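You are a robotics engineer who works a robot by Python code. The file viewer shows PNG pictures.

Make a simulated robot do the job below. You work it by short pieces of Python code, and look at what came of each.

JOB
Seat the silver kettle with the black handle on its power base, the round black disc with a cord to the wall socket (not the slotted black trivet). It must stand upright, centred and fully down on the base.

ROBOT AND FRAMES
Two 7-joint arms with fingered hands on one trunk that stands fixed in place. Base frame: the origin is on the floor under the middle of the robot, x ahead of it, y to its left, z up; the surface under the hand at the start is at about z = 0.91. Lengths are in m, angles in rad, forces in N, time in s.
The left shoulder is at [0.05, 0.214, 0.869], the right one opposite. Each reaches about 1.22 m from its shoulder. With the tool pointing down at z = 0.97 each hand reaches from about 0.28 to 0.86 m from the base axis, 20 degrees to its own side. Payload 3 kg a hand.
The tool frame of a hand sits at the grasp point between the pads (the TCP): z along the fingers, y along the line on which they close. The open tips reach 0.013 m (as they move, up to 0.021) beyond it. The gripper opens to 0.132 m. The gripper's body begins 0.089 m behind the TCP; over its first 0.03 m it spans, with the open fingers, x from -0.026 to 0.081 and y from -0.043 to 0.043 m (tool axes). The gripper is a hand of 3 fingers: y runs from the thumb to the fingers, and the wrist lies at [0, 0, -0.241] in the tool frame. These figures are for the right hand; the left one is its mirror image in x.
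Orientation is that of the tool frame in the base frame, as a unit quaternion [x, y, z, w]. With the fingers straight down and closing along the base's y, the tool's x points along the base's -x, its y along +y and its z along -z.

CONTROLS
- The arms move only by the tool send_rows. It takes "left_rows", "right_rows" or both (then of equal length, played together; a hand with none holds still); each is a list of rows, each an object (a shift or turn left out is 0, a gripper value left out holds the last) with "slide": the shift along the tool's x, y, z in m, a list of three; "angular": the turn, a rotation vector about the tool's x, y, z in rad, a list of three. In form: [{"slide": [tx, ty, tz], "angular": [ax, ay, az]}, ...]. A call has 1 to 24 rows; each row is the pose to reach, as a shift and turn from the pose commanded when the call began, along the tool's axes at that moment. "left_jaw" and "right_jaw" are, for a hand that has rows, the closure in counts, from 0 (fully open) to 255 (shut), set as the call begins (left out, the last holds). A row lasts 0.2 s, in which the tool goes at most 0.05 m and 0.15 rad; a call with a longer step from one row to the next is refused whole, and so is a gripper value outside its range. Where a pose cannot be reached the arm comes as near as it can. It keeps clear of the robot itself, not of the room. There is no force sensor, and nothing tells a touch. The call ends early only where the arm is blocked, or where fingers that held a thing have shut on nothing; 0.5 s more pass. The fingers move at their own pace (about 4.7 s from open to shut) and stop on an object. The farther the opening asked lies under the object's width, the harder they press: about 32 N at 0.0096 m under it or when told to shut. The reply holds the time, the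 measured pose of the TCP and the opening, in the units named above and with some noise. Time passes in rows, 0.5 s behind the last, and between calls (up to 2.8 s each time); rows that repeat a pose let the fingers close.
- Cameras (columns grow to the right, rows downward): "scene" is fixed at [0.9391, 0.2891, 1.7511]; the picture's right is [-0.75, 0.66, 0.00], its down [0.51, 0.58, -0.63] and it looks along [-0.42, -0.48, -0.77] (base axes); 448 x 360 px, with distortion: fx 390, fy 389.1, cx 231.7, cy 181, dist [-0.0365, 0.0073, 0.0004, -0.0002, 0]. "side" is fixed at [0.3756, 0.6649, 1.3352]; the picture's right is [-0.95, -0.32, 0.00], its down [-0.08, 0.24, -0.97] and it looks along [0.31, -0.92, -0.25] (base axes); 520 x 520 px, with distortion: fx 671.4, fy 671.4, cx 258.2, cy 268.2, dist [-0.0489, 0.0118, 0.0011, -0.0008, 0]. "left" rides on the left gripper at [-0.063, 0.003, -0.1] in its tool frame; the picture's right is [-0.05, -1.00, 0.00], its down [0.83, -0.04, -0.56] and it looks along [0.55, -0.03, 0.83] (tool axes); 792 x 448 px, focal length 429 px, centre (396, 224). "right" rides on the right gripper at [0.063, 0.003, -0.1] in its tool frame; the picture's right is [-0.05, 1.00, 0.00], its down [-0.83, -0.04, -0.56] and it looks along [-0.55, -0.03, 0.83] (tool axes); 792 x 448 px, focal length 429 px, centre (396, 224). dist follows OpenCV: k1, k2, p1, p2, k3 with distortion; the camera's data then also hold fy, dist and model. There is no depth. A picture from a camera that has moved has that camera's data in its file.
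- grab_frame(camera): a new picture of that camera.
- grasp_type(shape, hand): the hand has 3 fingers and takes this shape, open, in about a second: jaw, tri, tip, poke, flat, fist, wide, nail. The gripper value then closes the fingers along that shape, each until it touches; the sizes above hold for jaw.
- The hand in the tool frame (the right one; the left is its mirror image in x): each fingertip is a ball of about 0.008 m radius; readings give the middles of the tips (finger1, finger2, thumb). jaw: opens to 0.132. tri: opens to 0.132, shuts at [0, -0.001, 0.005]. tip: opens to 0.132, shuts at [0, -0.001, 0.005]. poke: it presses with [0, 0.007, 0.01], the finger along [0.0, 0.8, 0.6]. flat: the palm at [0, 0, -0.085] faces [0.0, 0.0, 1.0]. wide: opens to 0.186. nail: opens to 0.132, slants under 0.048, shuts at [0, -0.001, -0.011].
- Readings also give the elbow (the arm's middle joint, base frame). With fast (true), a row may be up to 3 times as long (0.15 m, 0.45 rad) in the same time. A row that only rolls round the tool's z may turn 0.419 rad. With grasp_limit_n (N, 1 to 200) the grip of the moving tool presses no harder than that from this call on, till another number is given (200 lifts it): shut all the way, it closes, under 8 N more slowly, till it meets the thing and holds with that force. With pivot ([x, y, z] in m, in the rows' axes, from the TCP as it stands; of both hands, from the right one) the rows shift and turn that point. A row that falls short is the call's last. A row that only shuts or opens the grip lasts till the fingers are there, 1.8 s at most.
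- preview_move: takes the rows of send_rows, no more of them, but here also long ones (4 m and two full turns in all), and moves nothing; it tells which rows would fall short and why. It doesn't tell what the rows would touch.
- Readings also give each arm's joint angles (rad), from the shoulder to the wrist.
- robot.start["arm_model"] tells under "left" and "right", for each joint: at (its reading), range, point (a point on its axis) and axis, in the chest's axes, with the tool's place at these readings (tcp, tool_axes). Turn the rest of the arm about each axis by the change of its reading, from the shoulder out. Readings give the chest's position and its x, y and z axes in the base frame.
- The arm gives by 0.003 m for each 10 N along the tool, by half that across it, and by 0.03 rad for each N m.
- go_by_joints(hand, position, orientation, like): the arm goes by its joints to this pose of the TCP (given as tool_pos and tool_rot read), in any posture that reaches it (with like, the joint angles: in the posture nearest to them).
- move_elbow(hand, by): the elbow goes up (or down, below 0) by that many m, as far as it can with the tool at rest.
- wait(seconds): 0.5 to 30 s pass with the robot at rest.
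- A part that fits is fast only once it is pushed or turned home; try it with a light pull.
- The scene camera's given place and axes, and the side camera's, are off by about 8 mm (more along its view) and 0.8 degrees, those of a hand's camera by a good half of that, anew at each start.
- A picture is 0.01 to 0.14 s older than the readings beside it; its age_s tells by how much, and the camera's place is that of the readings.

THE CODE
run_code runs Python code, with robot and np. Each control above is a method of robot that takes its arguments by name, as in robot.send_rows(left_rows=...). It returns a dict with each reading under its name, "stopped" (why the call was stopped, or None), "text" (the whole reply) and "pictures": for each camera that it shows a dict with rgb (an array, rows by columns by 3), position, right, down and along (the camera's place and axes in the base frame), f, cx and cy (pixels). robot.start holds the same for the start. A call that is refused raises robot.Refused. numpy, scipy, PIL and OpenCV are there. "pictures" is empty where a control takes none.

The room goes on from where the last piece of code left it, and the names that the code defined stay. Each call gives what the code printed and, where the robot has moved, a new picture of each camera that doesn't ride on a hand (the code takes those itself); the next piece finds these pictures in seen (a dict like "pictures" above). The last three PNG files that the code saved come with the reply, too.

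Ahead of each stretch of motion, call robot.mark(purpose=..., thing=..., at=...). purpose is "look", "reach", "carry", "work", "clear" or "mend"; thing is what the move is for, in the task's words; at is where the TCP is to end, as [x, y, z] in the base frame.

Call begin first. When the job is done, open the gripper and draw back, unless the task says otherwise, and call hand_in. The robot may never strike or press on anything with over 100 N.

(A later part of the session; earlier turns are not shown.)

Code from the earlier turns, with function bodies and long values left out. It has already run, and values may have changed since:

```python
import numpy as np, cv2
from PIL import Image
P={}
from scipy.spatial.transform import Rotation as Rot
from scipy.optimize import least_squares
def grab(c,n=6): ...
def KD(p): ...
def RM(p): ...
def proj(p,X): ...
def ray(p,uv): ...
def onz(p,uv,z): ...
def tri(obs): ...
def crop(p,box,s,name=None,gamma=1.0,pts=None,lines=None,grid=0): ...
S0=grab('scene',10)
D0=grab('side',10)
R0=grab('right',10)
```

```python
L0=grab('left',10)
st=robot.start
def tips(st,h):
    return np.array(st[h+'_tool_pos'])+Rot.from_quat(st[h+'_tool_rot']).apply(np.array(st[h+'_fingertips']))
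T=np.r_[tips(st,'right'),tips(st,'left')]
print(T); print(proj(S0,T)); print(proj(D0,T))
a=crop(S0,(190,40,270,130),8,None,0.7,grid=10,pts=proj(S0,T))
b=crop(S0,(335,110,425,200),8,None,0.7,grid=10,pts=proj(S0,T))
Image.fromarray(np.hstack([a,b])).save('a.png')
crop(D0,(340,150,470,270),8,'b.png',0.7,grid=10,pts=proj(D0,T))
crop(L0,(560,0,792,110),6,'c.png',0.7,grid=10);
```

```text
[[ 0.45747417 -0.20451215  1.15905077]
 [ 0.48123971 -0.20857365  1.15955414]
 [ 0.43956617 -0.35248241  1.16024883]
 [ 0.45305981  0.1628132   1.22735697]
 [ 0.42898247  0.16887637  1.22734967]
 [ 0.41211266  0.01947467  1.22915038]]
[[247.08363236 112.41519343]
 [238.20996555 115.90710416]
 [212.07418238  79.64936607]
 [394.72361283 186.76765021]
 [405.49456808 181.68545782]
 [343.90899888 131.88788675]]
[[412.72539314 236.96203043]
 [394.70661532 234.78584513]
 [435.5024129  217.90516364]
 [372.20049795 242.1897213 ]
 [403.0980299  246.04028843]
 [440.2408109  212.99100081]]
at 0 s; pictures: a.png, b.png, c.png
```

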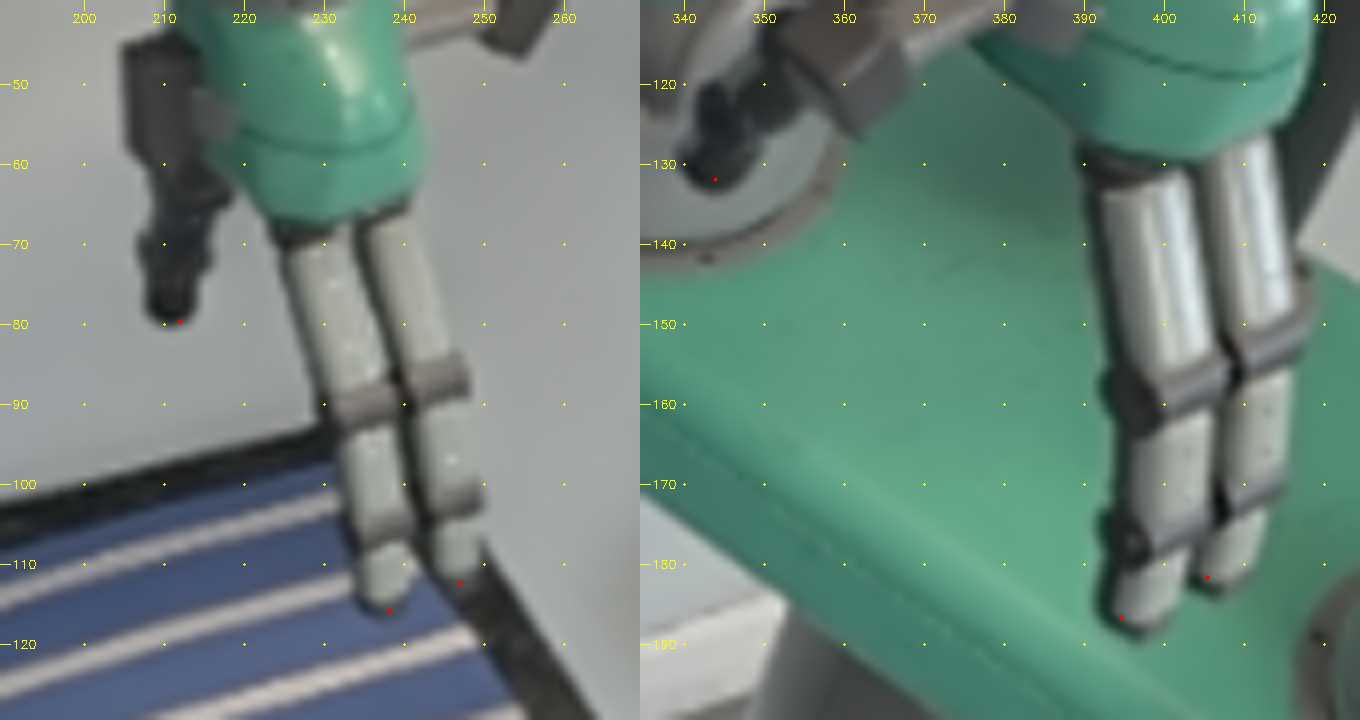

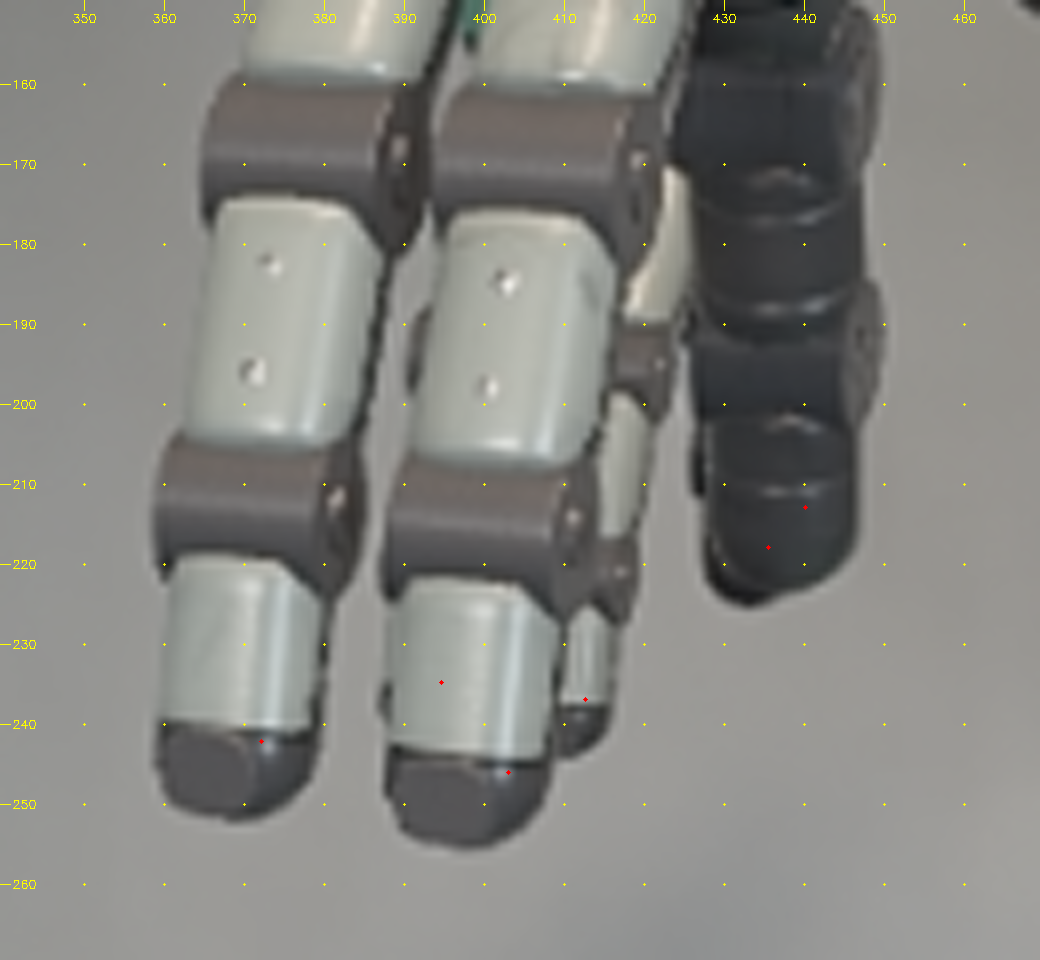

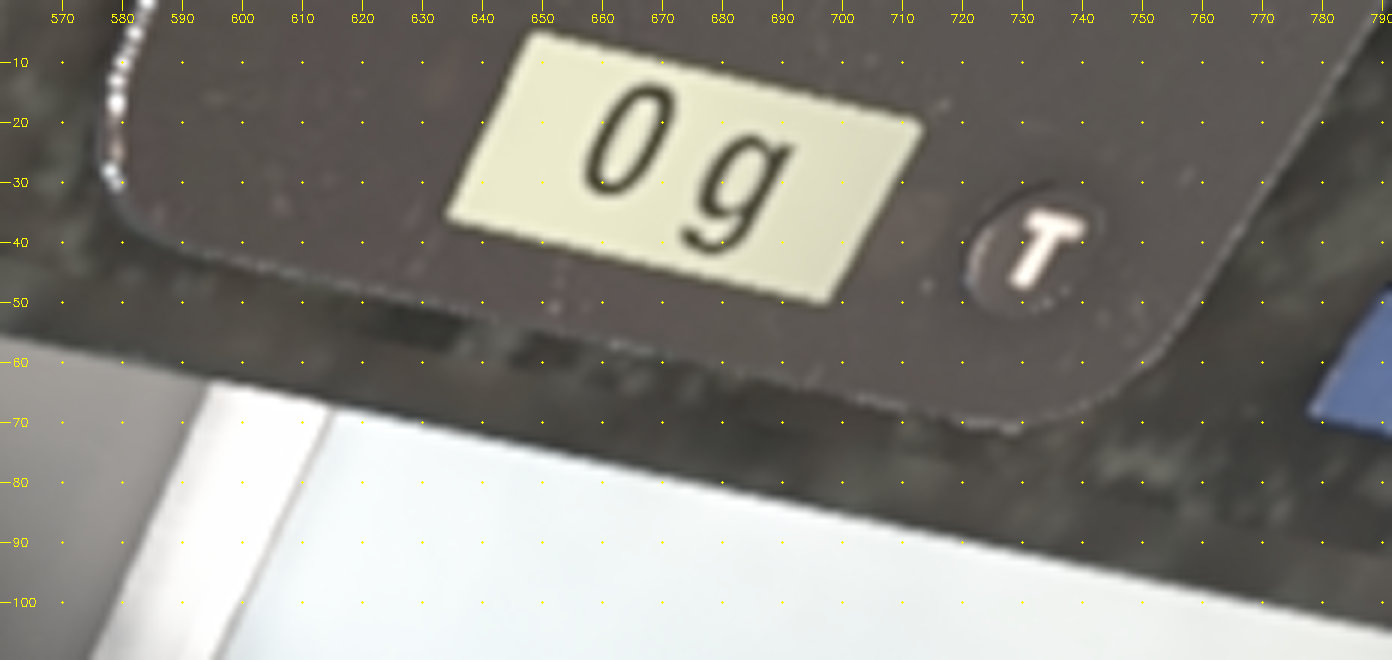

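```python
def corr(p,c):
    q=dict(p); R=RM(p)
    q['position']=p['position']+R.T@c[:3]
    R2=(R.T@Rot.from_rotvec(c[3:6]).as_matrix()).T
    q['right'],q['down'],q['along']=R2
    return q
views={'S0':(S0,0),'D0':(D0,1),'L0':(L0,2),'R0':(R0,3)}
LM={
'A':{'S0':(159.2,117.7),'D0':(408.3,328.2),'R0':(73.2,155)},
'B':{'S0':(184.7,171.5),'D0':(345.3,368.3),'R0':(356,171)},
'C':{'S0':(266.5,146.7),'D0':(501.3,411),'L0':(777.7,68.7)},
'D':{'S0':(48,137.8),'D0':(276.5,293),'R0':(124.5,393)},
'E':{'S0':(190,181),'D0':(296.5,329),'R0':(508.7,261.7)},
'F':{'S0':(221,193.6),'D0':(337.8,395),'R0':(514,123)},
'G1':{'S0':(272.3,167.5),'D0':(457.3,419.5),'L0':(713.8,20)},
'G2':{'S0':(280.7,165.5),'D0':(475,425),'L0':(697.7,50.3)},
'G3':{'S0':(290.5,181.7),'D0':(456.3,444),'L0':(633.8,36)},
'G4':{'S0':(282,184.5),'D0':(437.5,437.3),'L0':(648.2,4.6)},
'T':{'S0':(272.3,160.6),'D0':(472.3,413.5),'L0':(733.5,40)},
'knob':{'S0':(202.7,294.5),'D0':(66,288)},
'sw':{'S0':(248,286.6),'D0':(186.3,459.5)},
}
known=[('S0',T[0],(246.3,109.8)),('S0',T[1],(237.3,113.5)),('S0',T[2],(210.8,77)),('S0',T[3],(396.2,184.8)),('S0',T[4],(406.8,179.8)),('S0',T[5],(344,129.5)),
('D0',T[3],(369,242)),('D0',T[4],(398.5,245.5)),('D0',T[5],(437.5,214.5)),('D0',T[0],(409.5,238)),('D0',T[2],(433.5,219.5))]
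rim={'R0':[(127,281),(131,263),(150,243),(170,235),(200,231.2),(230,235),(260,246.5),(280,260),(298,280),(307,308),(299,336),(280,351.5),(260,358),(238,360),(210,357),(180,346.5),(160,334),(141,316),(131,300)],
'D0':[(265,319),(359.3,320),(310,303.3),(290,305.3),(335,306),(320,333.3),(340,331),(352,327)],
'S0':[(88,155),(151,147),(122,127.7),(100,134),(115,173.5),(135,169),(97,169),(143,133.5)]}
def BA(verbose=True):
    names=list(LM)
    X0=[tri([(views[v][0],uv) for v,uv in LM[n].items()])[0] for n in names]
    x0=np.r_[np.zeros(24),0.91,[0.663,-0.528,0.93,0.088],np.ravel(X0)]
    def res(x):
        C=x[:24].reshape(4,6); zt=x[24]; b=x[25:29]; X=x[29:].reshape(-1,3)
        V={k:corr(p,C[i]) for k,(p,i) in views.items()}
        r=[]
        for i in range(4):
            s=1 if i<2 else 0.55
            r+=list(C[i,:3]/(np.array([0.005,0.005,0.008])*s))+list(C[i,3:]/(0.009*s))
        for n,Xi in zip(names,X):
            for v,uv in LM[n].items(): r+=list((proj(V[v],Xi)[0]-uv)/0.6)
            if n in('A','B','C'): r.append((Xi[2]-zt-0.0015)/0.001)
            if n=='D' or n.startswith('top'): r.append((Xi[2]-zt)/0.0005)
        for v,Xi,uv in known: r+=list((proj(V[v],Xi)[0]-uv)/1.0)
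        for v,uvs in rim.items():
            th=np.linspace(0,2*np.pi,720); c=proj(V[v],np.c_[b[0]+b[3]*np.cos(th),b[1]+b[3]*np.sin(th),np.full(720,b[2])])
            for uv in uvs:
                j=np.argmin(np.linalg.norm(c[:-1]-uv,axis=1)); t=c[j+1]-c[j]; t/=np.linalg.norm(t); d=uv-c[j]
                r.append((t[0]*d[1]-t[1]*d[0])/0.8)
        r.append((zt-0.91)/0.01)
        return np.array(r)
    s=least_squares(res,x0,x_scale=0.01,loss='soft_l1',f_scale=2)
    x=s.x; cov=np.linalg.inv(s.jac.T@s.jac); sd=np.sqrt(np.diag(cov))
    if verbose:
        print('cost',s.cost,len(s.fun),'max',np.abs(s.fun).max()); print(np.round(x[:24].reshape(4,6),4)); print('table',x[24],sd[24],'base',x[25:29],sd[25:29])
        for n,Xi,si in zip(names,x[29:].reshape(-1,3),sd[29:].reshape(-1,3)): print(n,np.round(Xi,4),np.round(si,4))
    return x
x=BA(); C=x[:24].reshape(4,6)
S,D,Rr=corr(S0,C[0]),corr(D0,C[1]),corr(R0,C[3])
```

```text
cost 19.118423478844463 160 max 2.7379893284100336
[[ 0.0031  0.002   0.0081 -0.0011 -0.0021  0.0019]
 [ 0.001   0.0024 -0.0033  0.0042  0.0019  0.0002]
 [-0.0012  0.0026  0.0042 -0.004  -0.0039  0.0043]
 [ 0.0034  0.0025  0.012  -0.0002  0.0057 -0.0013]]
table 0.9091184848293977 0.00208768985256317 base [ 0.66233791 -0.51484002  0.93142961  0.09009662] [0.00169653 0.00320775 0.00203421 0.00058479]
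A [ 0.4866 -0.5727  0.9104] [0.0016 0.0037 0.0022]
B [ 0.5619 -0.3386  0.9106] [0.0014 0.0024 0.002 ]
C [ 0.3222 -0.2547  0.9106] [0.0014 0.0026 0.0021]
D [ 0.7966 -0.7279  0.9092] [0.0026 0.0048 0.0021]
E [ 0.6154 -0.2301  1.0084] [0.0013 0.002  0.0016]
F [ 0.5449 -0.2006  0.9268] [0.0013 0.002  0.0018]
G1 [ 0.3801 -0.1732  0.9276] [0.0012 0.0021 0.002 ]
G2 [ 0.3568 -0.165   0.9277] [0.0012 0.0021 0.002 ]
G3 [ 0.3776 -0.1074  0.9271] [0.0012 0.0018 0.0019]
G4 [ 0.4013 -0.1154  0.9278] [0.0011 0.0018 0.0019]
T [ 0.3615 -0.1926  0.93  ] [0.0012 0.0022 0.0021]
knob [0.8003 0.0616 1.1321] [0.0019 0.0018 0.0016]
sw [0.6707 0.0398 0.9336] [0.0016 0.0019 0.002 ]
at 0 s; pictures: none, as the robot has not moved
```

```python
def circ(c,r,z,n=100):
    th=np.linspace(0,2*np.pi,n); return np.c_[c[0]+r*np.cos(th),c[1]+r*np.sin(th),np.full(n,z)]
kc=np.array([0.8003,0.0616])
# handle direction from the scene view
for z in (1.08,1.09,1.10):
    for uv in [(182.5,245),(187.5,260),(215.5,338)]:
        X=onz(S,uv,z)[0]; d=X[:2]-kc; print(z,uv,np.round(X,4),np.round(np.linalg.norm(d),4),np.round(np.degrees(np.arctan2(d[1],d[0])),1))
def onplane(p,uv,ang):
    u=np.array([np.cos(ang),np.sin(ang),0]); n=np.array([-u[1],u[0],0]); d=ray(p,uv)
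    t=((np.r_[kc,0]-p['position'])@n)/(d@n); X=p['position']+d*t[:,None]
    return np.c_[(X-np.r_[kc,0])@u,X[:,2]]
hp=[(132,306),(144,302),(153,305),(157.5,315),(159,335),(161,355),(163,375),(160,391),(150,405)]
for a in (-110,-115,-120):
    print(a);print(np.round(onplane(D,hp,np.radians(a)),4))
ls=[circ(kc,0.077,0.909),circ(kc,0.078,0.924),circ(kc,0.063,1.105)]
crop(S,(150,225,270,360),8,'a.png',0.6,grid=10,lines=[proj(S,l) for l in ls])
crop(D,(0,265,230,520),5,'b.png',0.6,grid=10,lines=[proj(D,l) for l in ls]);
print('timer',tri([(S,(186.5,254)),(D,(189,378))]))
print('spoon top',tri([(S,(68,195)),(D,(135,212))]))
print('spatula top',tri([(S,(100,290)),(D,(8,213))]))
print('wall',onz(S,[(48,137.8),(61,243),(75,355)],0.909), onz(S,[(229,92.5)],0.909))
```

```text
1.08 (182.5, 245) [ 0.7553 -0.0622  1.08  ] 0.1318 -110.0
1.08 (187.5, 260) [ 0.7677 -0.03    1.08  ] 0.0972 -109.6
1.08 (215.5, 338) [0.8205 0.1157 1.08  ] 0.0577 69.5
1.09 (182.5, 245) [ 0.758  -0.0569  1.09  ] 0.1259 -109.6
1.09 (187.5, 260) [ 0.7702 -0.0252  1.09  ] 0.0919 -109.1
1.09 (215.5, 338) [0.8223 0.1183 1.09  ] 0.0608 68.8
1.1 (182.5, 245) [ 0.7607 -0.0517  1.1   ] 0.12 -109.3
1.1 (187.5, 260) [ 0.7727 -0.0204  1.1   ] 0.0865 -108.6
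1.1 (215.5, 338) [0.824  0.1209 1.1   ] 0.0638 68.2
-110
[[0.0929 1.0887]
 [0.1125 1.0891]
 [0.1272 1.0816]
 [0.1342 1.0666]
 [0.1354 1.0392]
 [0.1376 1.0111]
 [0.1397 0.9823]
 [0.1333 0.9618]
 [0.1149 0.9487]]
-115
[[0.0868 1.0917]
 [0.1048 1.0928]
 [0.1183 1.0859]
 [0.1247 1.0713]
 [0.1258 1.0445]
 [0.1278 1.017 ]
 [0.1298 0.9889]
 [0.1239 0.9684]
 [0.107  0.9546]]
-120
[[0.082  1.0944]
 [0.0988 1.096 ]
 [0.1114 1.0896]
 [0.1173 1.0755]
 [0.1183 1.0491]
 [0.1201 1.0221]
 [0.122  0.9946]
 [0.1166 0.9742]
 [0.1009 0.9597]]
timer (array([ 0.73049993, -0.09861193,  0.96811671]), [array([ 0.2, -0.9]), array([-1.3,  0.8])])
spoon top (array([ 0.87710682, -0.2422358 ,  1.16629155]), [array([-0.2,  1. ]), array([ 1. , -0.7])])
spatula top (array([ 0.92763832, -0.01561351,  1.19887327]), [array([-0.5,  2.8]), array([ 3.1, -1.4])])
wall [[ 0.79476453 -0.7276639   0.909     ]
 [ 0.93137723 -0.35510414  0.909     ]
 [ 1.02965148 -0.09155416  0.909     ]] [[ 0.23502167 -0.52330145  0.909     ]]
at 0 s; pictures: a.png, b.png
```

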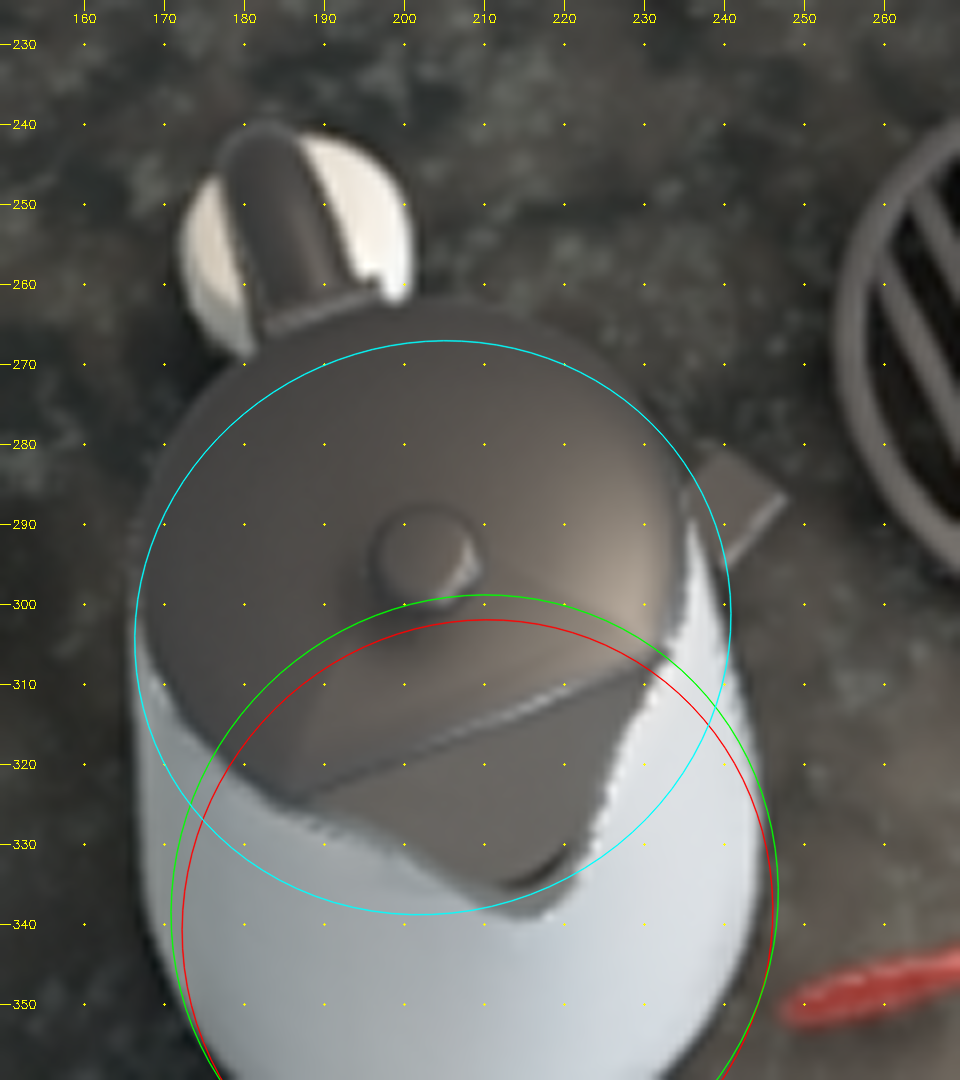

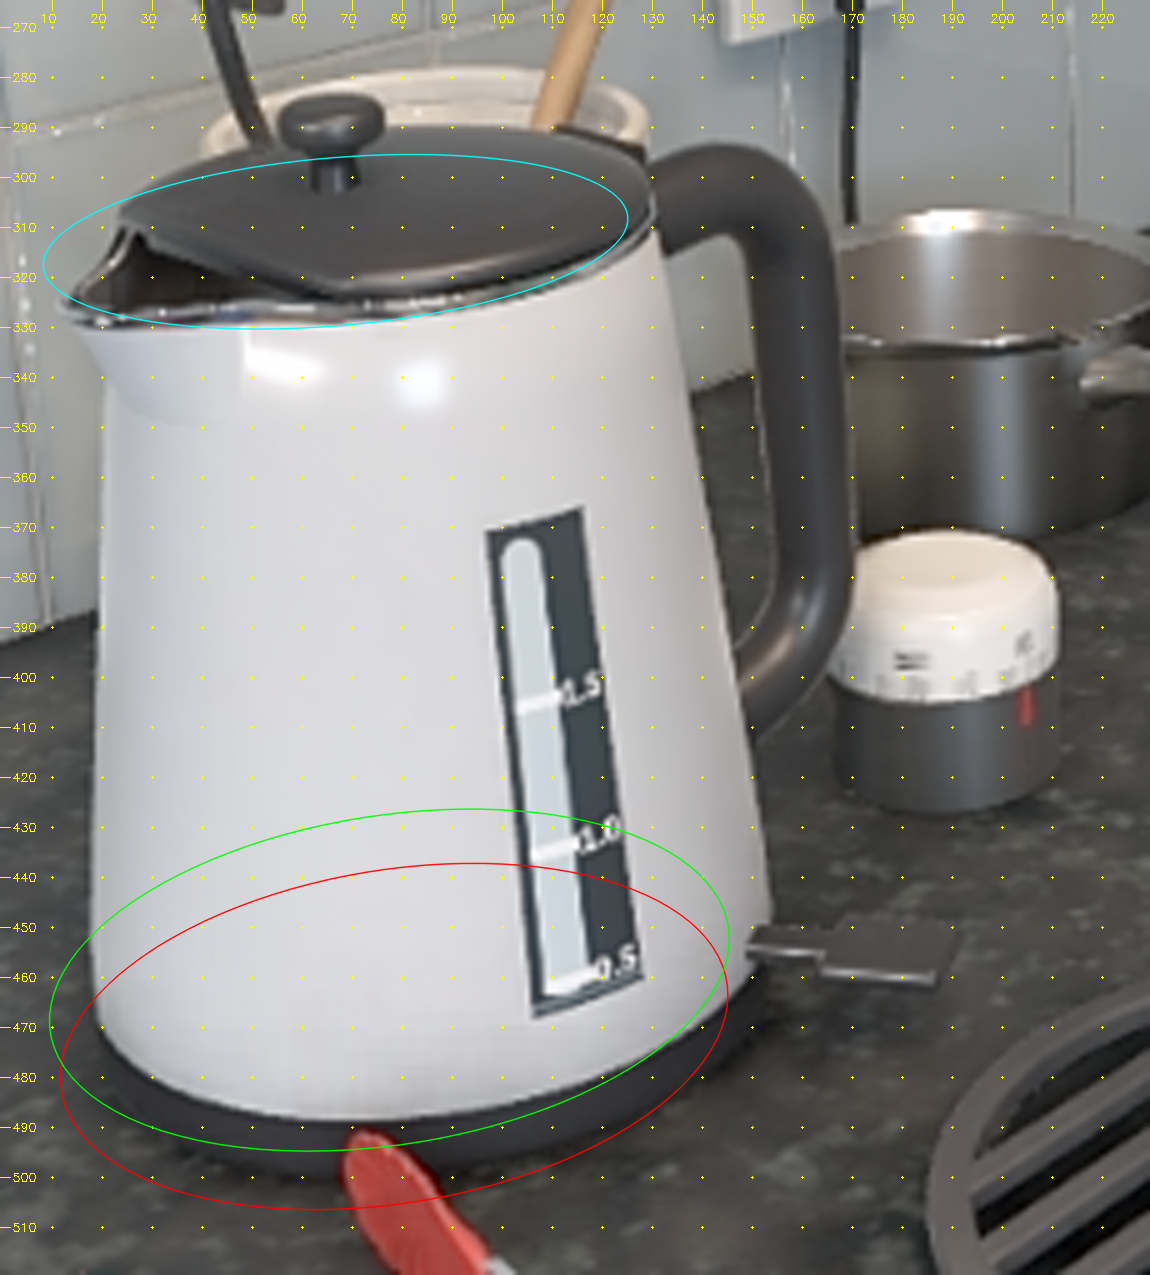

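```python
def cres(p,c,r,z,uvs):
    cc=proj(p,circ(c,r,z,720)); out=[]
    for uv in uvs:
        j=np.argmin(np.linalg.norm(cc[:-1]-uv,axis=1)); t=cc[j+1]-cc[j]; t/=np.linalg.norm(t); d=uv-cc[j]
        out.append(t[0]*d[1]-t[1]*d[0])
    return out
def kres(x):
    c=x[:2]; r=[]
    r+=cres(S,c,x[2],x[3],[(166,296),(168,285),(175,273),(190,263.5),(205,261.5),(220,266.5),(230,276),(235.5,290),(235,300),(170,313),(178,322)])
    r+=cres(D,c,x[2],x[3],[(131,306),(122,316.5),(110,321),(90,326),(70,328)])
    r+=cres(D,c,x[4],x[5],[(19,468),(24,476),(35,483),(50,487.3),(70,489),(90,487.8),(110,483.5),(130,476),(145,466.5),(151,459)])
    r+=cres(D,c,x[6],0.909,[(30,491),(40,496),(60,500),(90,498.5),(110,494),(130,486.5),(145,477)])
    return r
s=least_squares(kres,[0.795,0.05,0.06,1.10,0.078,0.924,0.076]); print(s.x,np.round(s.fun,1))
kc=s.x[:2].copy(); km=s.x
for a in (-108,-110,-112):
    print(a);print(np.round(onplane(D,hp,np.radians(a)),4))
for z in (1.09,1.10):
    for uv in [(182.5,245),(187.7,260),(215.5,338),(177.5,250),(190.7,250)]:
        X=onz(S,uv,z)[0]; d=X[:2]-kc; print(z,uv,np.round(X,4),np.round(np.linalg.norm(d),4),np.round(np.degrees(np.arctan2(d[1],d[0])),1))
ang=np.radians(-110); H=onplane(D,hp,ang); u=np.array([np.cos(ang),np.sin(ang),0])
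HL=np.r_[kc,0]+H[:,:1]*u+H[:,1:]*[0,0,1]
ls=[circ(kc,km[6],0.909),circ(kc,km[4],km[5]),circ(kc,km[2],km[3]),HL]
crop(S,(150,225,270,360),8,'a.png',0.6,grid=10,lines=[proj(S,l) for l in ls])
crop(D,(0,265,230,520),5,'b.png',0.6,grid=10,lines=[proj(D,l) for l in ls]);
```

```text
[0.79628315 0.04785868 0.06034934 1.10311933 0.08013327 0.92471042
 0.07782909] [-0.7 -0.2  0.7  0.9  1.   0.6  0.2  0.1 -0.1 -0.5 -0.5 -0.8 -0.3 -0.3
  0.5  0.7 -0.2  0.2  0.2 -0.  -0.2 -0.1 -0.2  0.1  0.4 -0.2  1.   0.7
  0.  -1.  -1.2 -0.6  0.3]
-108
[[0.0819 1.0871]
 [0.1022 1.0873]
 [0.1175 1.0795]
 [0.1248 1.0643]
 [0.1261 1.0366]
 [0.1283 1.0082]
 [0.1306 0.9792]
 [0.1239 0.9586]
 [0.1047 0.9458]]
-110
[[0.0794 1.0883]
 [0.099  1.0887]
 [0.1138 1.0812]
 [0.1207 1.0662]
 [0.122  1.0388]
 [0.1241 1.0106]
 [0.1263 0.9818]
 [0.1199 0.9613]
 [0.1014 0.9481]]
-112
[[0.0772 1.0894]
 [0.0961 1.0901]
 [0.1103 1.0828]
 [0.1171 1.068 ]
 [0.1183 1.0408]
 [0.1203 1.0128]
 [0.1224 0.9843]
 [0.1162 0.9637]
 [0.0984 0.9502]]
1.09 (182.5, 245) [ 0.758  -0.0569  1.09  ] 0.1116 -110.1
1.09 (187.7, 260) [ 0.7699 -0.025   1.09  ] 0.0774 -109.9
1.09 (215.5, 338) [0.8223 0.1183 1.09  ] 0.075 69.8
1.09 (177.5, 250) [ 0.7716 -0.0545  1.09  ] 0.1053 -103.6
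1.09 (190.7, 250) [ 0.7528 -0.038   1.09  ] 0.0962 -116.8
1.1 (182.5, 245) [ 0.7607 -0.0517  1.1   ] 0.1057 -109.7
1.1 (187.7, 260) [ 0.7724 -0.0202  1.1   ] 0.0721 -109.3
1.1 (215.5, 338) [0.824  0.1209 1.1   ] 0.0781 69.2
1.1 (177.5, 250) [ 0.7741 -0.0493  1.1   ] 0.0996 -102.9
1.1 (190.7, 250) [ 0.7556 -0.033   1.1   ] 0.0905 -116.7
at 0 s; pictures: a.png, b.png
```

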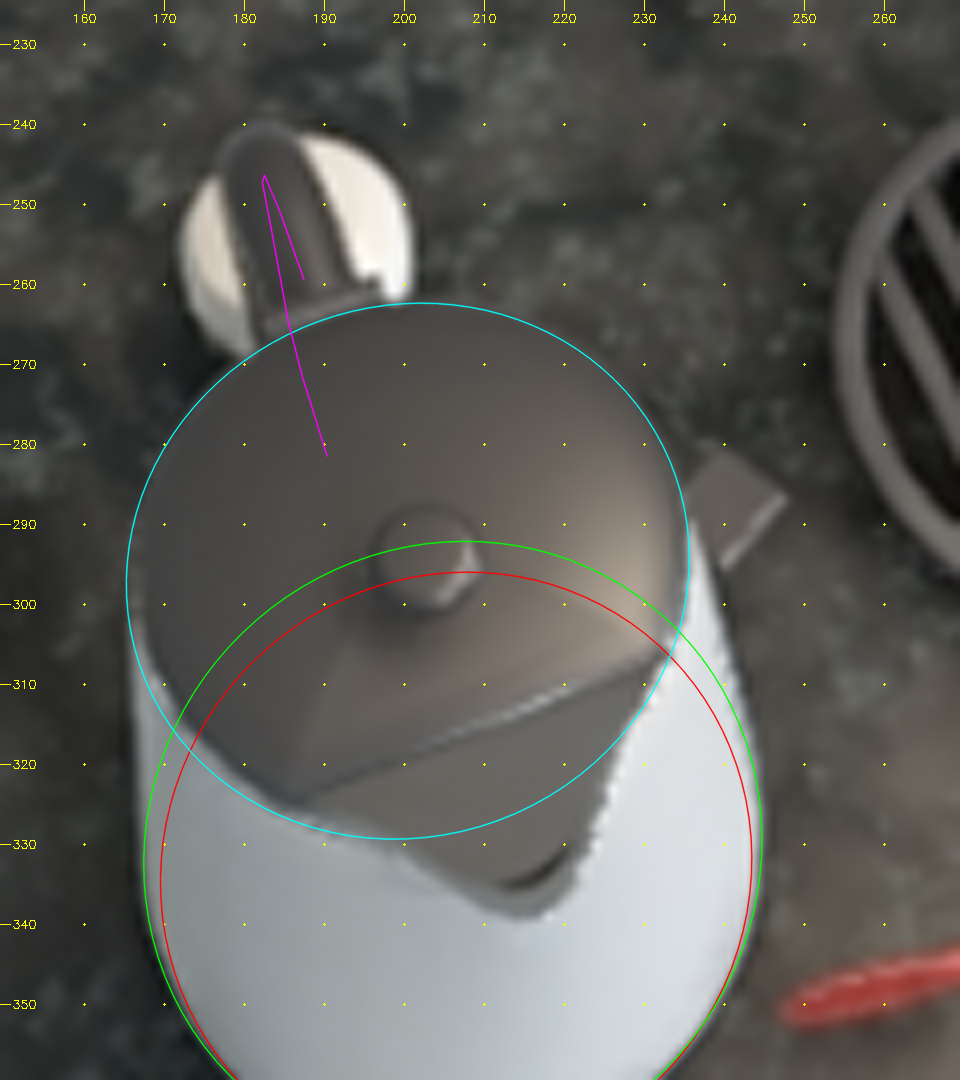

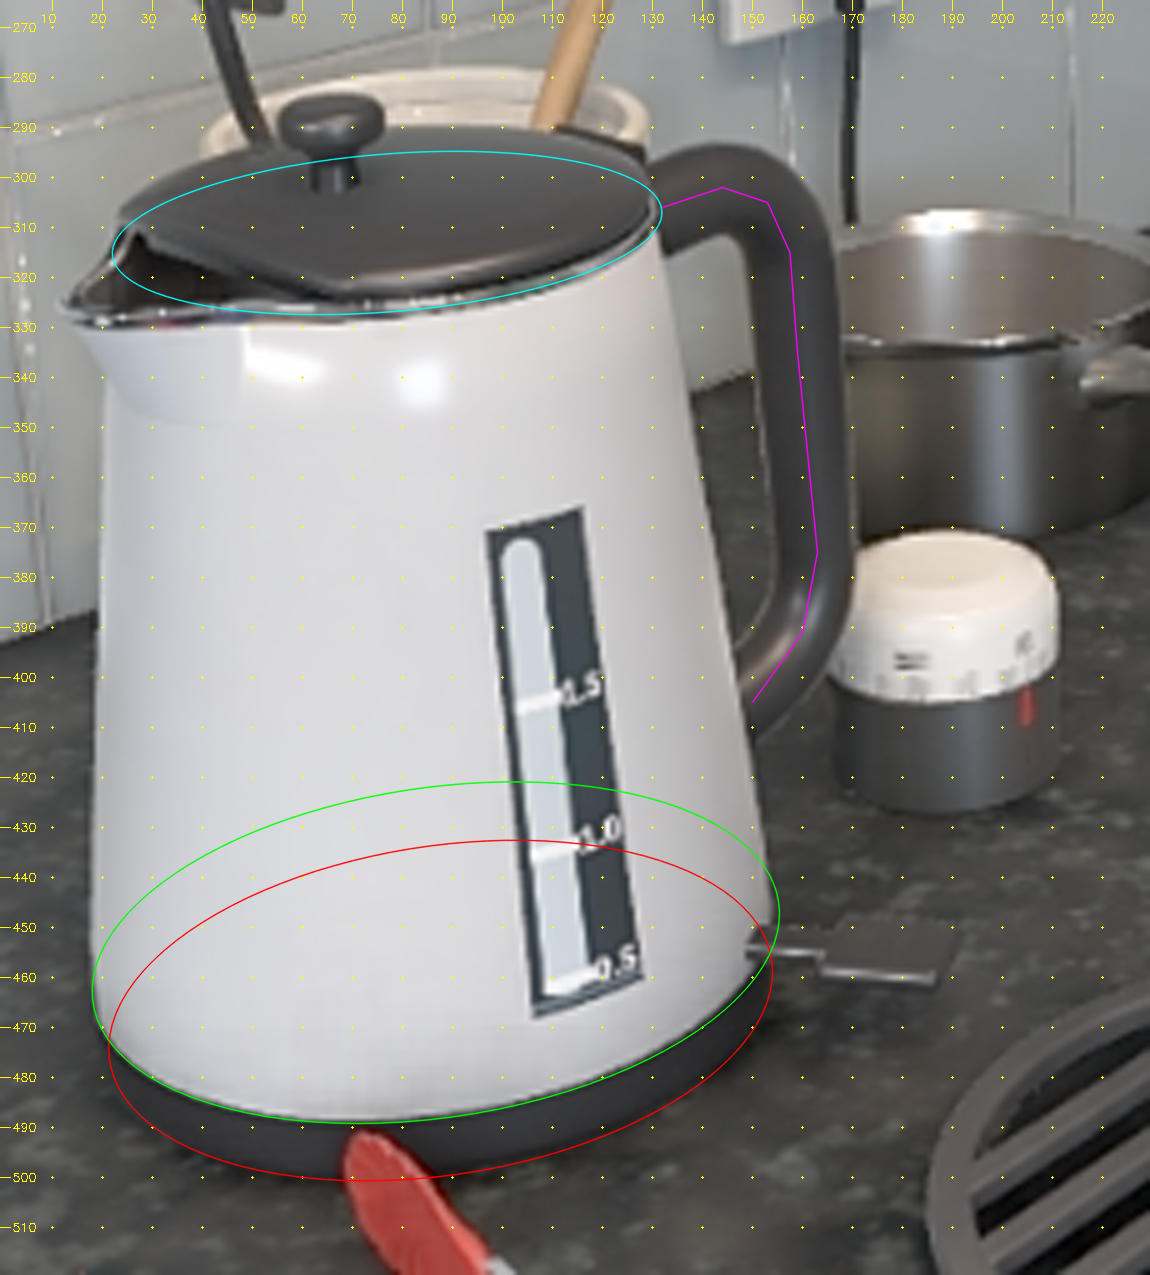

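```python
def onx_tool(p,uv,xp,pos,q):
    R=Rot.from_quat(q); o=R.inv().apply(p['position']-pos); d=R.inv().apply(ray(p,uv)); t=(xp-o[0])/d[:,0]
    return o+d*t[:,None]
pos,q=np.array(st['right_tool_pos']),st['right_tool_rot']
for p in (R0,Rr):
    print('tips proj',np.round(proj(p,T[:3])))
    print(np.round(onx_tool(p,[(733,137),(803,234)],0.0225,pos,q),4),np.round(onx_tool(p,[(15,214)],0.0105,pos,q),4))
posl,ql=np.array(st['left_tool_pos']),st['left_tool_rot']
print('left knuckles',np.round(onx_tool(D,[(411,216),(419.5,172)],0.0225,posl,ql),4))
# crock, pan
def fitc(obs,x0):
    s=least_squares(lambda x:sum([cres(p,x[:2],x[2],x[3],uv) for p,uv in obs],[]),x0); return np.round(s.x,4),np.round(np.abs(s.fun).max(),1)
print('crock',fitc([(S,[(67,277),(75,256),(90,245),(110,241),(126,247),(134,262),(72,292)]),(D,[(40,295),(60,282),(90,278),(120,282),(130,290)])],[0.89,-0.1,0.06,1.06]))
print('pan',fitc([(S,[(112,190),(90,198),(130,197),(136,210),(125,231),(105,240)]),(D,[(190,306.5),(235,320),(190,334),(220,330)]),(Rr,[(388,397),(526,398),(455,355),(450,435)])],[0.79,-0.28,0.06,1.0]))
print('base floor',fitc([(Rr,[(142.5,280),(150,303),(170,326),(200,343),(235,348.3),(270,343.5),(290,330),(297.5,305)]),(D,[(310,309.7),(285,312.5),(272,319),(340,313),(352,321)])],[0.662,-0.515,0.08,0.925]))
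crop(D,(110,280,180,350),14,'a.png',0.5,grid=10)
print(np.round(onplane(D,[(133,315.5),(139,312.5),(145,311),(148.5,315),(150,330),(152,350),(133,297),(143,293),(153,295),(161,302),(166,315),(168,335)],ang),4))
```

```text
tips proj [[674. 153.]
 [652. 229.]
 [138. 217.]]
[[ 0.0225  0.0754 -0.0103]
 [ 0.0225  0.0624 -0.0467]] [[ 0.0105 -0.0958 -0.0086]]
tips proj [[689. 134.]
 [663. 220.]
 [ 93. 206.]]
[[ 0.0225  0.0631 -0.0211]
 [ 0.0225  0.0527 -0.0497]] [[ 0.0105 -0.075  -0.0158]]
left knuckles [[ 0.0225  0.0823 -0.0197]
 [ 0.0225  0.0671 -0.05  ]]
crock (array([ 0.9008, -0.1275,  0.063 ,  1.0692]), np.float64(0.9))
pan (array([ 0.8136, -0.2996,  0.0718,  0.9799]), np.float64(1.9))
base floor (array([ 0.6644, -0.5164,  0.0794,  0.922 ]), np.float64(1.6))
[[0.0803 1.0759]
 [0.0901 1.0773]
 [0.1    1.0767]
 [0.1055 1.0701]
 [0.107  1.0497]
 [0.1089 1.0221]
 [0.0817 1.0993]
 [0.098  1.1006]
 [0.1144 1.0943]
 [0.1276 1.0819]
 [0.1355 1.0624]
 [0.1378 1.0343]]
at 0 s; pictures: a.png
```

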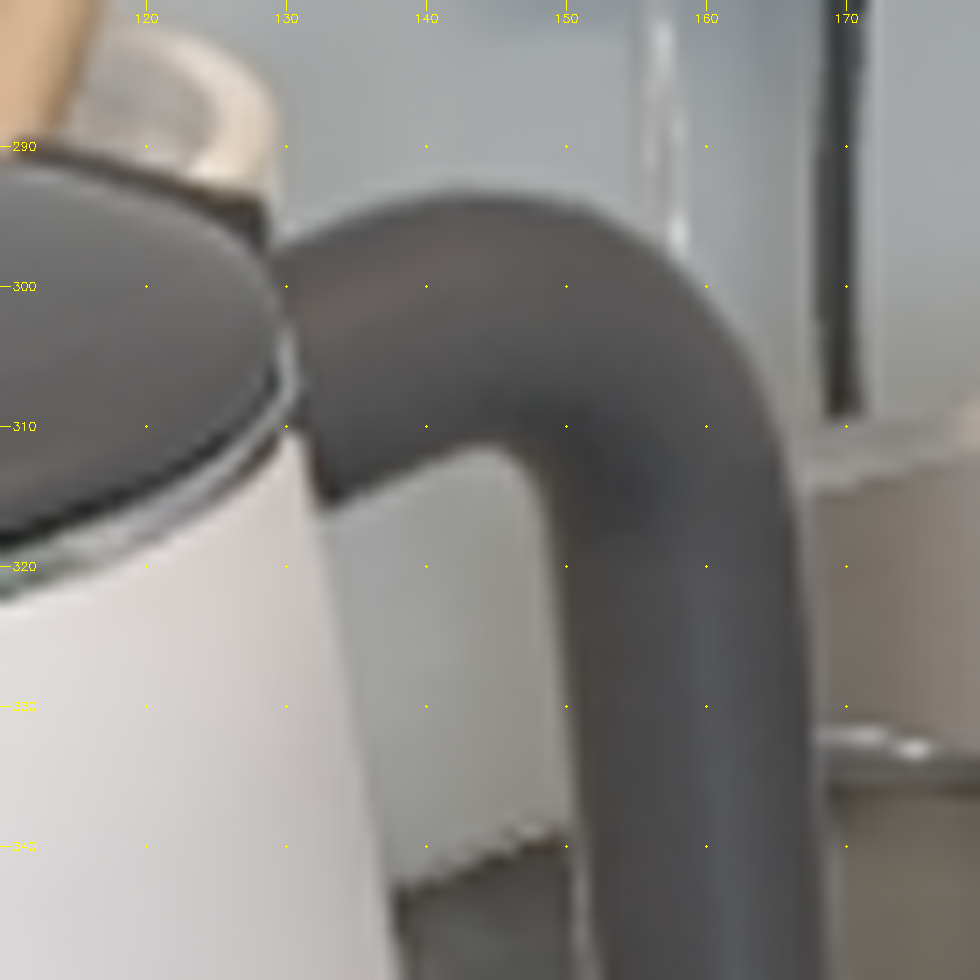

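```python
a=crop(R0,(600,80,740,270),5,None,0.45,grid=10)
b=crop(R0,(10,120,150,310),5,None,0.45,grid=10)
Image.fromarray(np.hstack([b,a])).save('a.png')
a=crop(L0,(50,80,190,270),5,None,0.6,grid=10)
b=crop(L0,(630,120,770,310),5,None,0.6,grid=10)
Image.fromarray(np.hstack([a,b])).save('b.png')
```

```text
at 0 s; pictures: a.png, b.png
```

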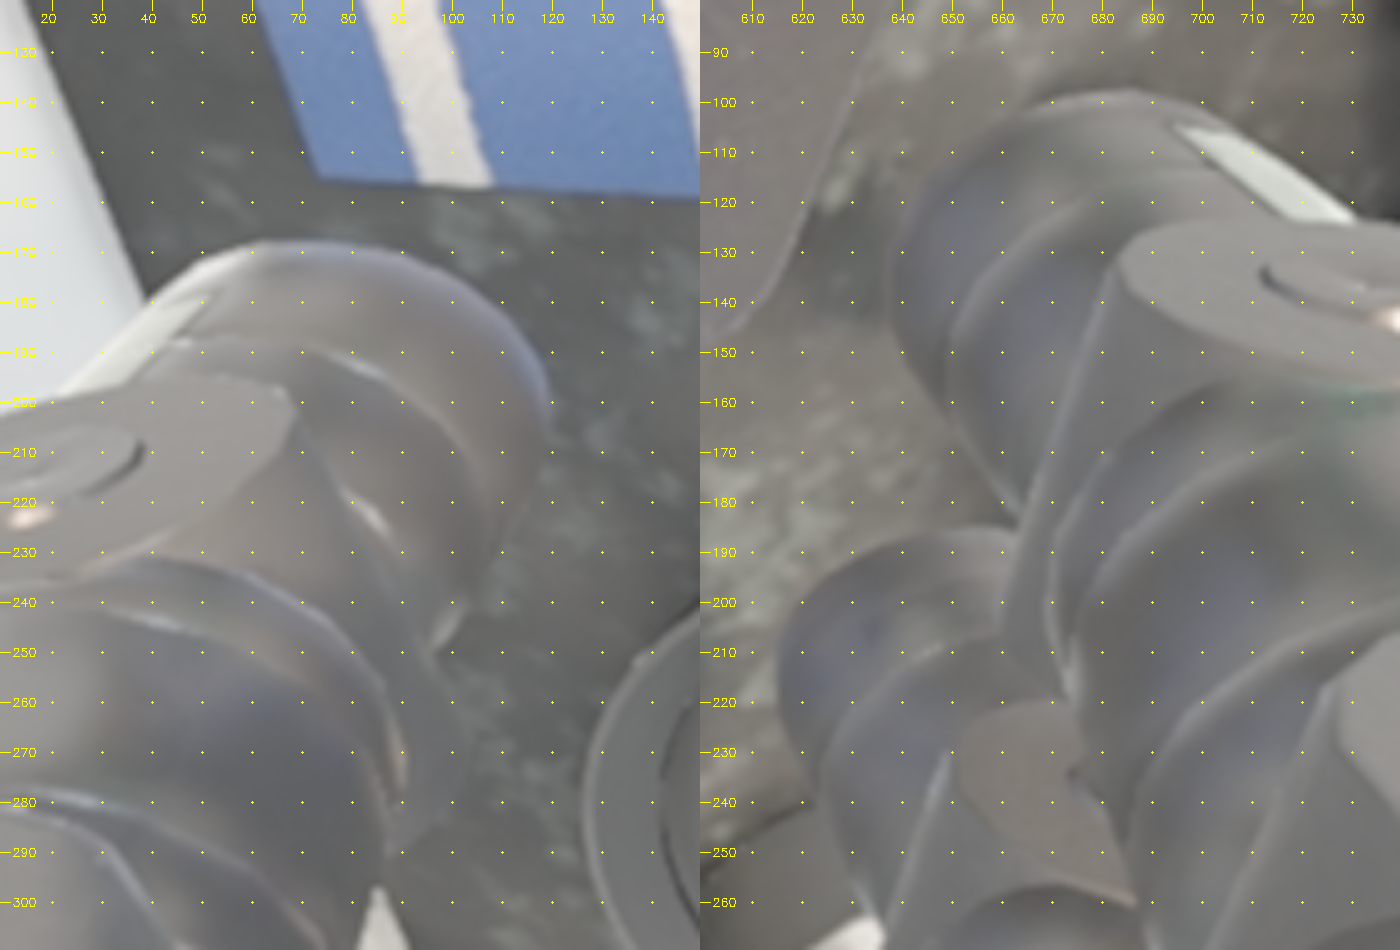

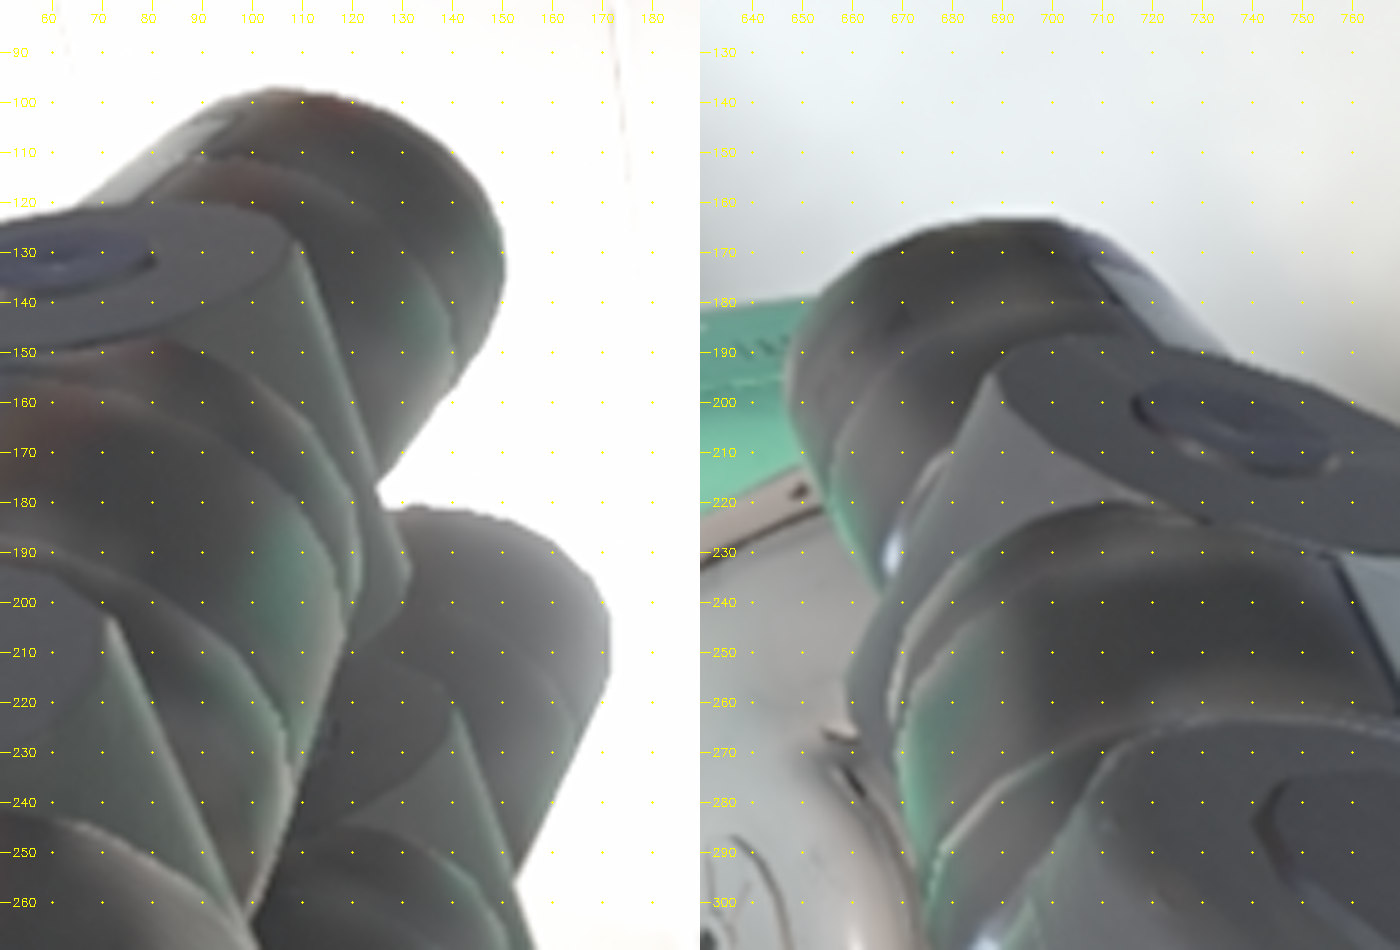

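```python
def raxis(p,uv,c):
    out=[]
    for d in ray(p,uv):
        o=p['position']; t=((c-o[:2])@d[:2])/(d[:2]@d[:2]); X=o+t*d; out.append((np.linalg.norm(X[:2]-c),X[2]))
    return np.round(out,4)
print(raxis(D,[(20.7,350),(19.3,390),(17.7,445),(132.5,315),(137.5,345),(141.5,370),(146.5,395),(154,445)],kc))
Z=np.array([0,0,1.])
def toolR(az,th):
    u=np.array([np.cos(az),np.sin(az),0]); z=-np.cos(th)*u-np.sin(th)*Z; x=np.sin(th)*u-np.cos(th)*Z
    return Rot.from_matrix(np.c_[x,np.cross(z,x),z])
cmd={'p':np.array([0.4548,-0.2790,1.1641]),'R':Rot.from_matrix(np.array(st['arm_model']['right']['tool_axes']).T)}
def mkrows(poses):
    Ri=cmd['R'].inv()
    return [{'slide':Ri.apply(p-cmd['p']).tolist(),'angular':(Ri*R).as_rotvec().tolist()} for p,R in poses]
def steps(poses):
    pp=[(cmd['p'],cmd['R'])]+list(poses)
    return max(np.linalg.norm(b[0]-a[0]) for a,b in zip(pp,pp[1:])),max((a[1].inv()*b[1]).magnitude() for a,b in zip(pp,pp[1:]))
def send(poses,**kw):
    global last
    r=robot.send_rows(right_rows=mkrows(poses),**kw); last=r
    cmd['p'],cmd['R']=poses[-1][0].copy(),poses[-1][1]
    print('stopped',r['stopped'],'t',r['clock'],'pos',r['right_tool_pos'],'cmd',np.round(cmd['p'],4),'roterr(deg, base)',np.round(np.degrees((Rot.from_quat(r['right_tool_rot'])*cmd['R'].inv()).as_rotvec()),2),'open',r['right_opening'],'tips',r['right_fingertips'],'q',r['right_joint angles'],'elbow',r['right_elbow'])
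    return r
def slerp(Ra,Rb,s): return Ra*Rot.from_rotvec((Ra.inv()*Rb).as_rotvec()*s)
def bez(Pts,n=400):
    s=np.linspace(0,1,n)[:,None]; Q=[np.tile(p,(n,1)) for p in Pts]
    while len(Q)>1: Q=[(1-s)*a+s*b for a,b in zip(Q,Q[1:])]
    c=Q[0]; L=np.r_[0,np.cumsum(np.linalg.norm(np.diff(c,axis=0),axis=1))]
    return lambda f:np.array([np.interp(f*L[-1],L,c[:,i]) for i in range(3)])
ease=lambda t:3*t*t-2*t**3
th=np.radians(75); Rg=toolR(ang,th)
tip=np.r_[kc,0]+0.0725*u+1.055*Z
pg=tip-Rg.apply([-0.012,0,0.008]); ppre=pg-Rg.apply([0,0,0.08])
print('grasp',pg,'pre',ppre,Rg.as_matrix().round(3))
f=bez([cmd['p'],cmd['p']+[0.12,0.09,0.03],ppre-Rg.apply([0,0,0.08]),ppre])
N=17
reach=[(f(ease(i/N)),slerp(cmd['R'],Rg,ease(i/N))) for i in range(1,N+1)]
print(steps(reach))
print(robot.preview_move(right_rows=mkrows(reach))['text'])
bc=np.array([0.6628,-0.5152])
def kpose(c,zb,yaw):
    Ry=Rot.from_rotvec(Z*yaw); return (np.r_[c,zb]+Ry.apply(pg-np.r_[kc,0.909]),Ry*Rg)
test=[(ppre,Rg),(pg,Rg),kpose(kc,0.95,0),kpose(kc+[-0.04,0],1.03,-0.1),kpose([0.70,-0.1],1.06,-0.5),kpose([0.67,-0.3],1.07,-1.2),kpose(bc,1.04,-np.pi/2),kpose(bc,0.922,-np.pi/2)]
print(robot.preview_move(right_rows=mkrows(test))['text'])
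```

```text
[[0.065  1.0635]
 [0.0706 1.0163]
 [0.0783 0.9492]
 [0.0606 1.0932]
 [0.0646 1.0564]
 [0.0679 1.0251]
 [0.0724 0.993 ]
 [0.0785 0.9268]]
grasp [ 0.76681413 -0.0331068   1.05962158] pre [ 0.75973242 -0.05256362  1.13689564] [[-0.33  -0.94   0.089]
 [-0.908  0.342  0.243]
 [-0.259 -0.    -0.966]]
(np.float64(0.03541167013554633), 0.12702860507205835)
right hand would fall short: row 13, 14, 15, 16, 17 (row 13: joint 6 at its end (1 is at the shoulder); short by 0.017 m and 0.07 rad; no clear posture reaches the last pose from here; it does with the tool turned by [-0.087, -0.244, -0.07] rad about the base axes)
right fingertips at the last pose, as now bent (base frame): [[0.687, -0.037, 1.129], [0.695, -0.015, 1.135], [0.831, -0.077, 1.133]]
every row is in reach
right fingertips at the last pose, as now bent (base frame): [[0.597, -0.413, 1.064], [0.619, -0.42, 1.071], [0.557, -0.556, 1.068]]
at 0 s; pictures: scene, side
```

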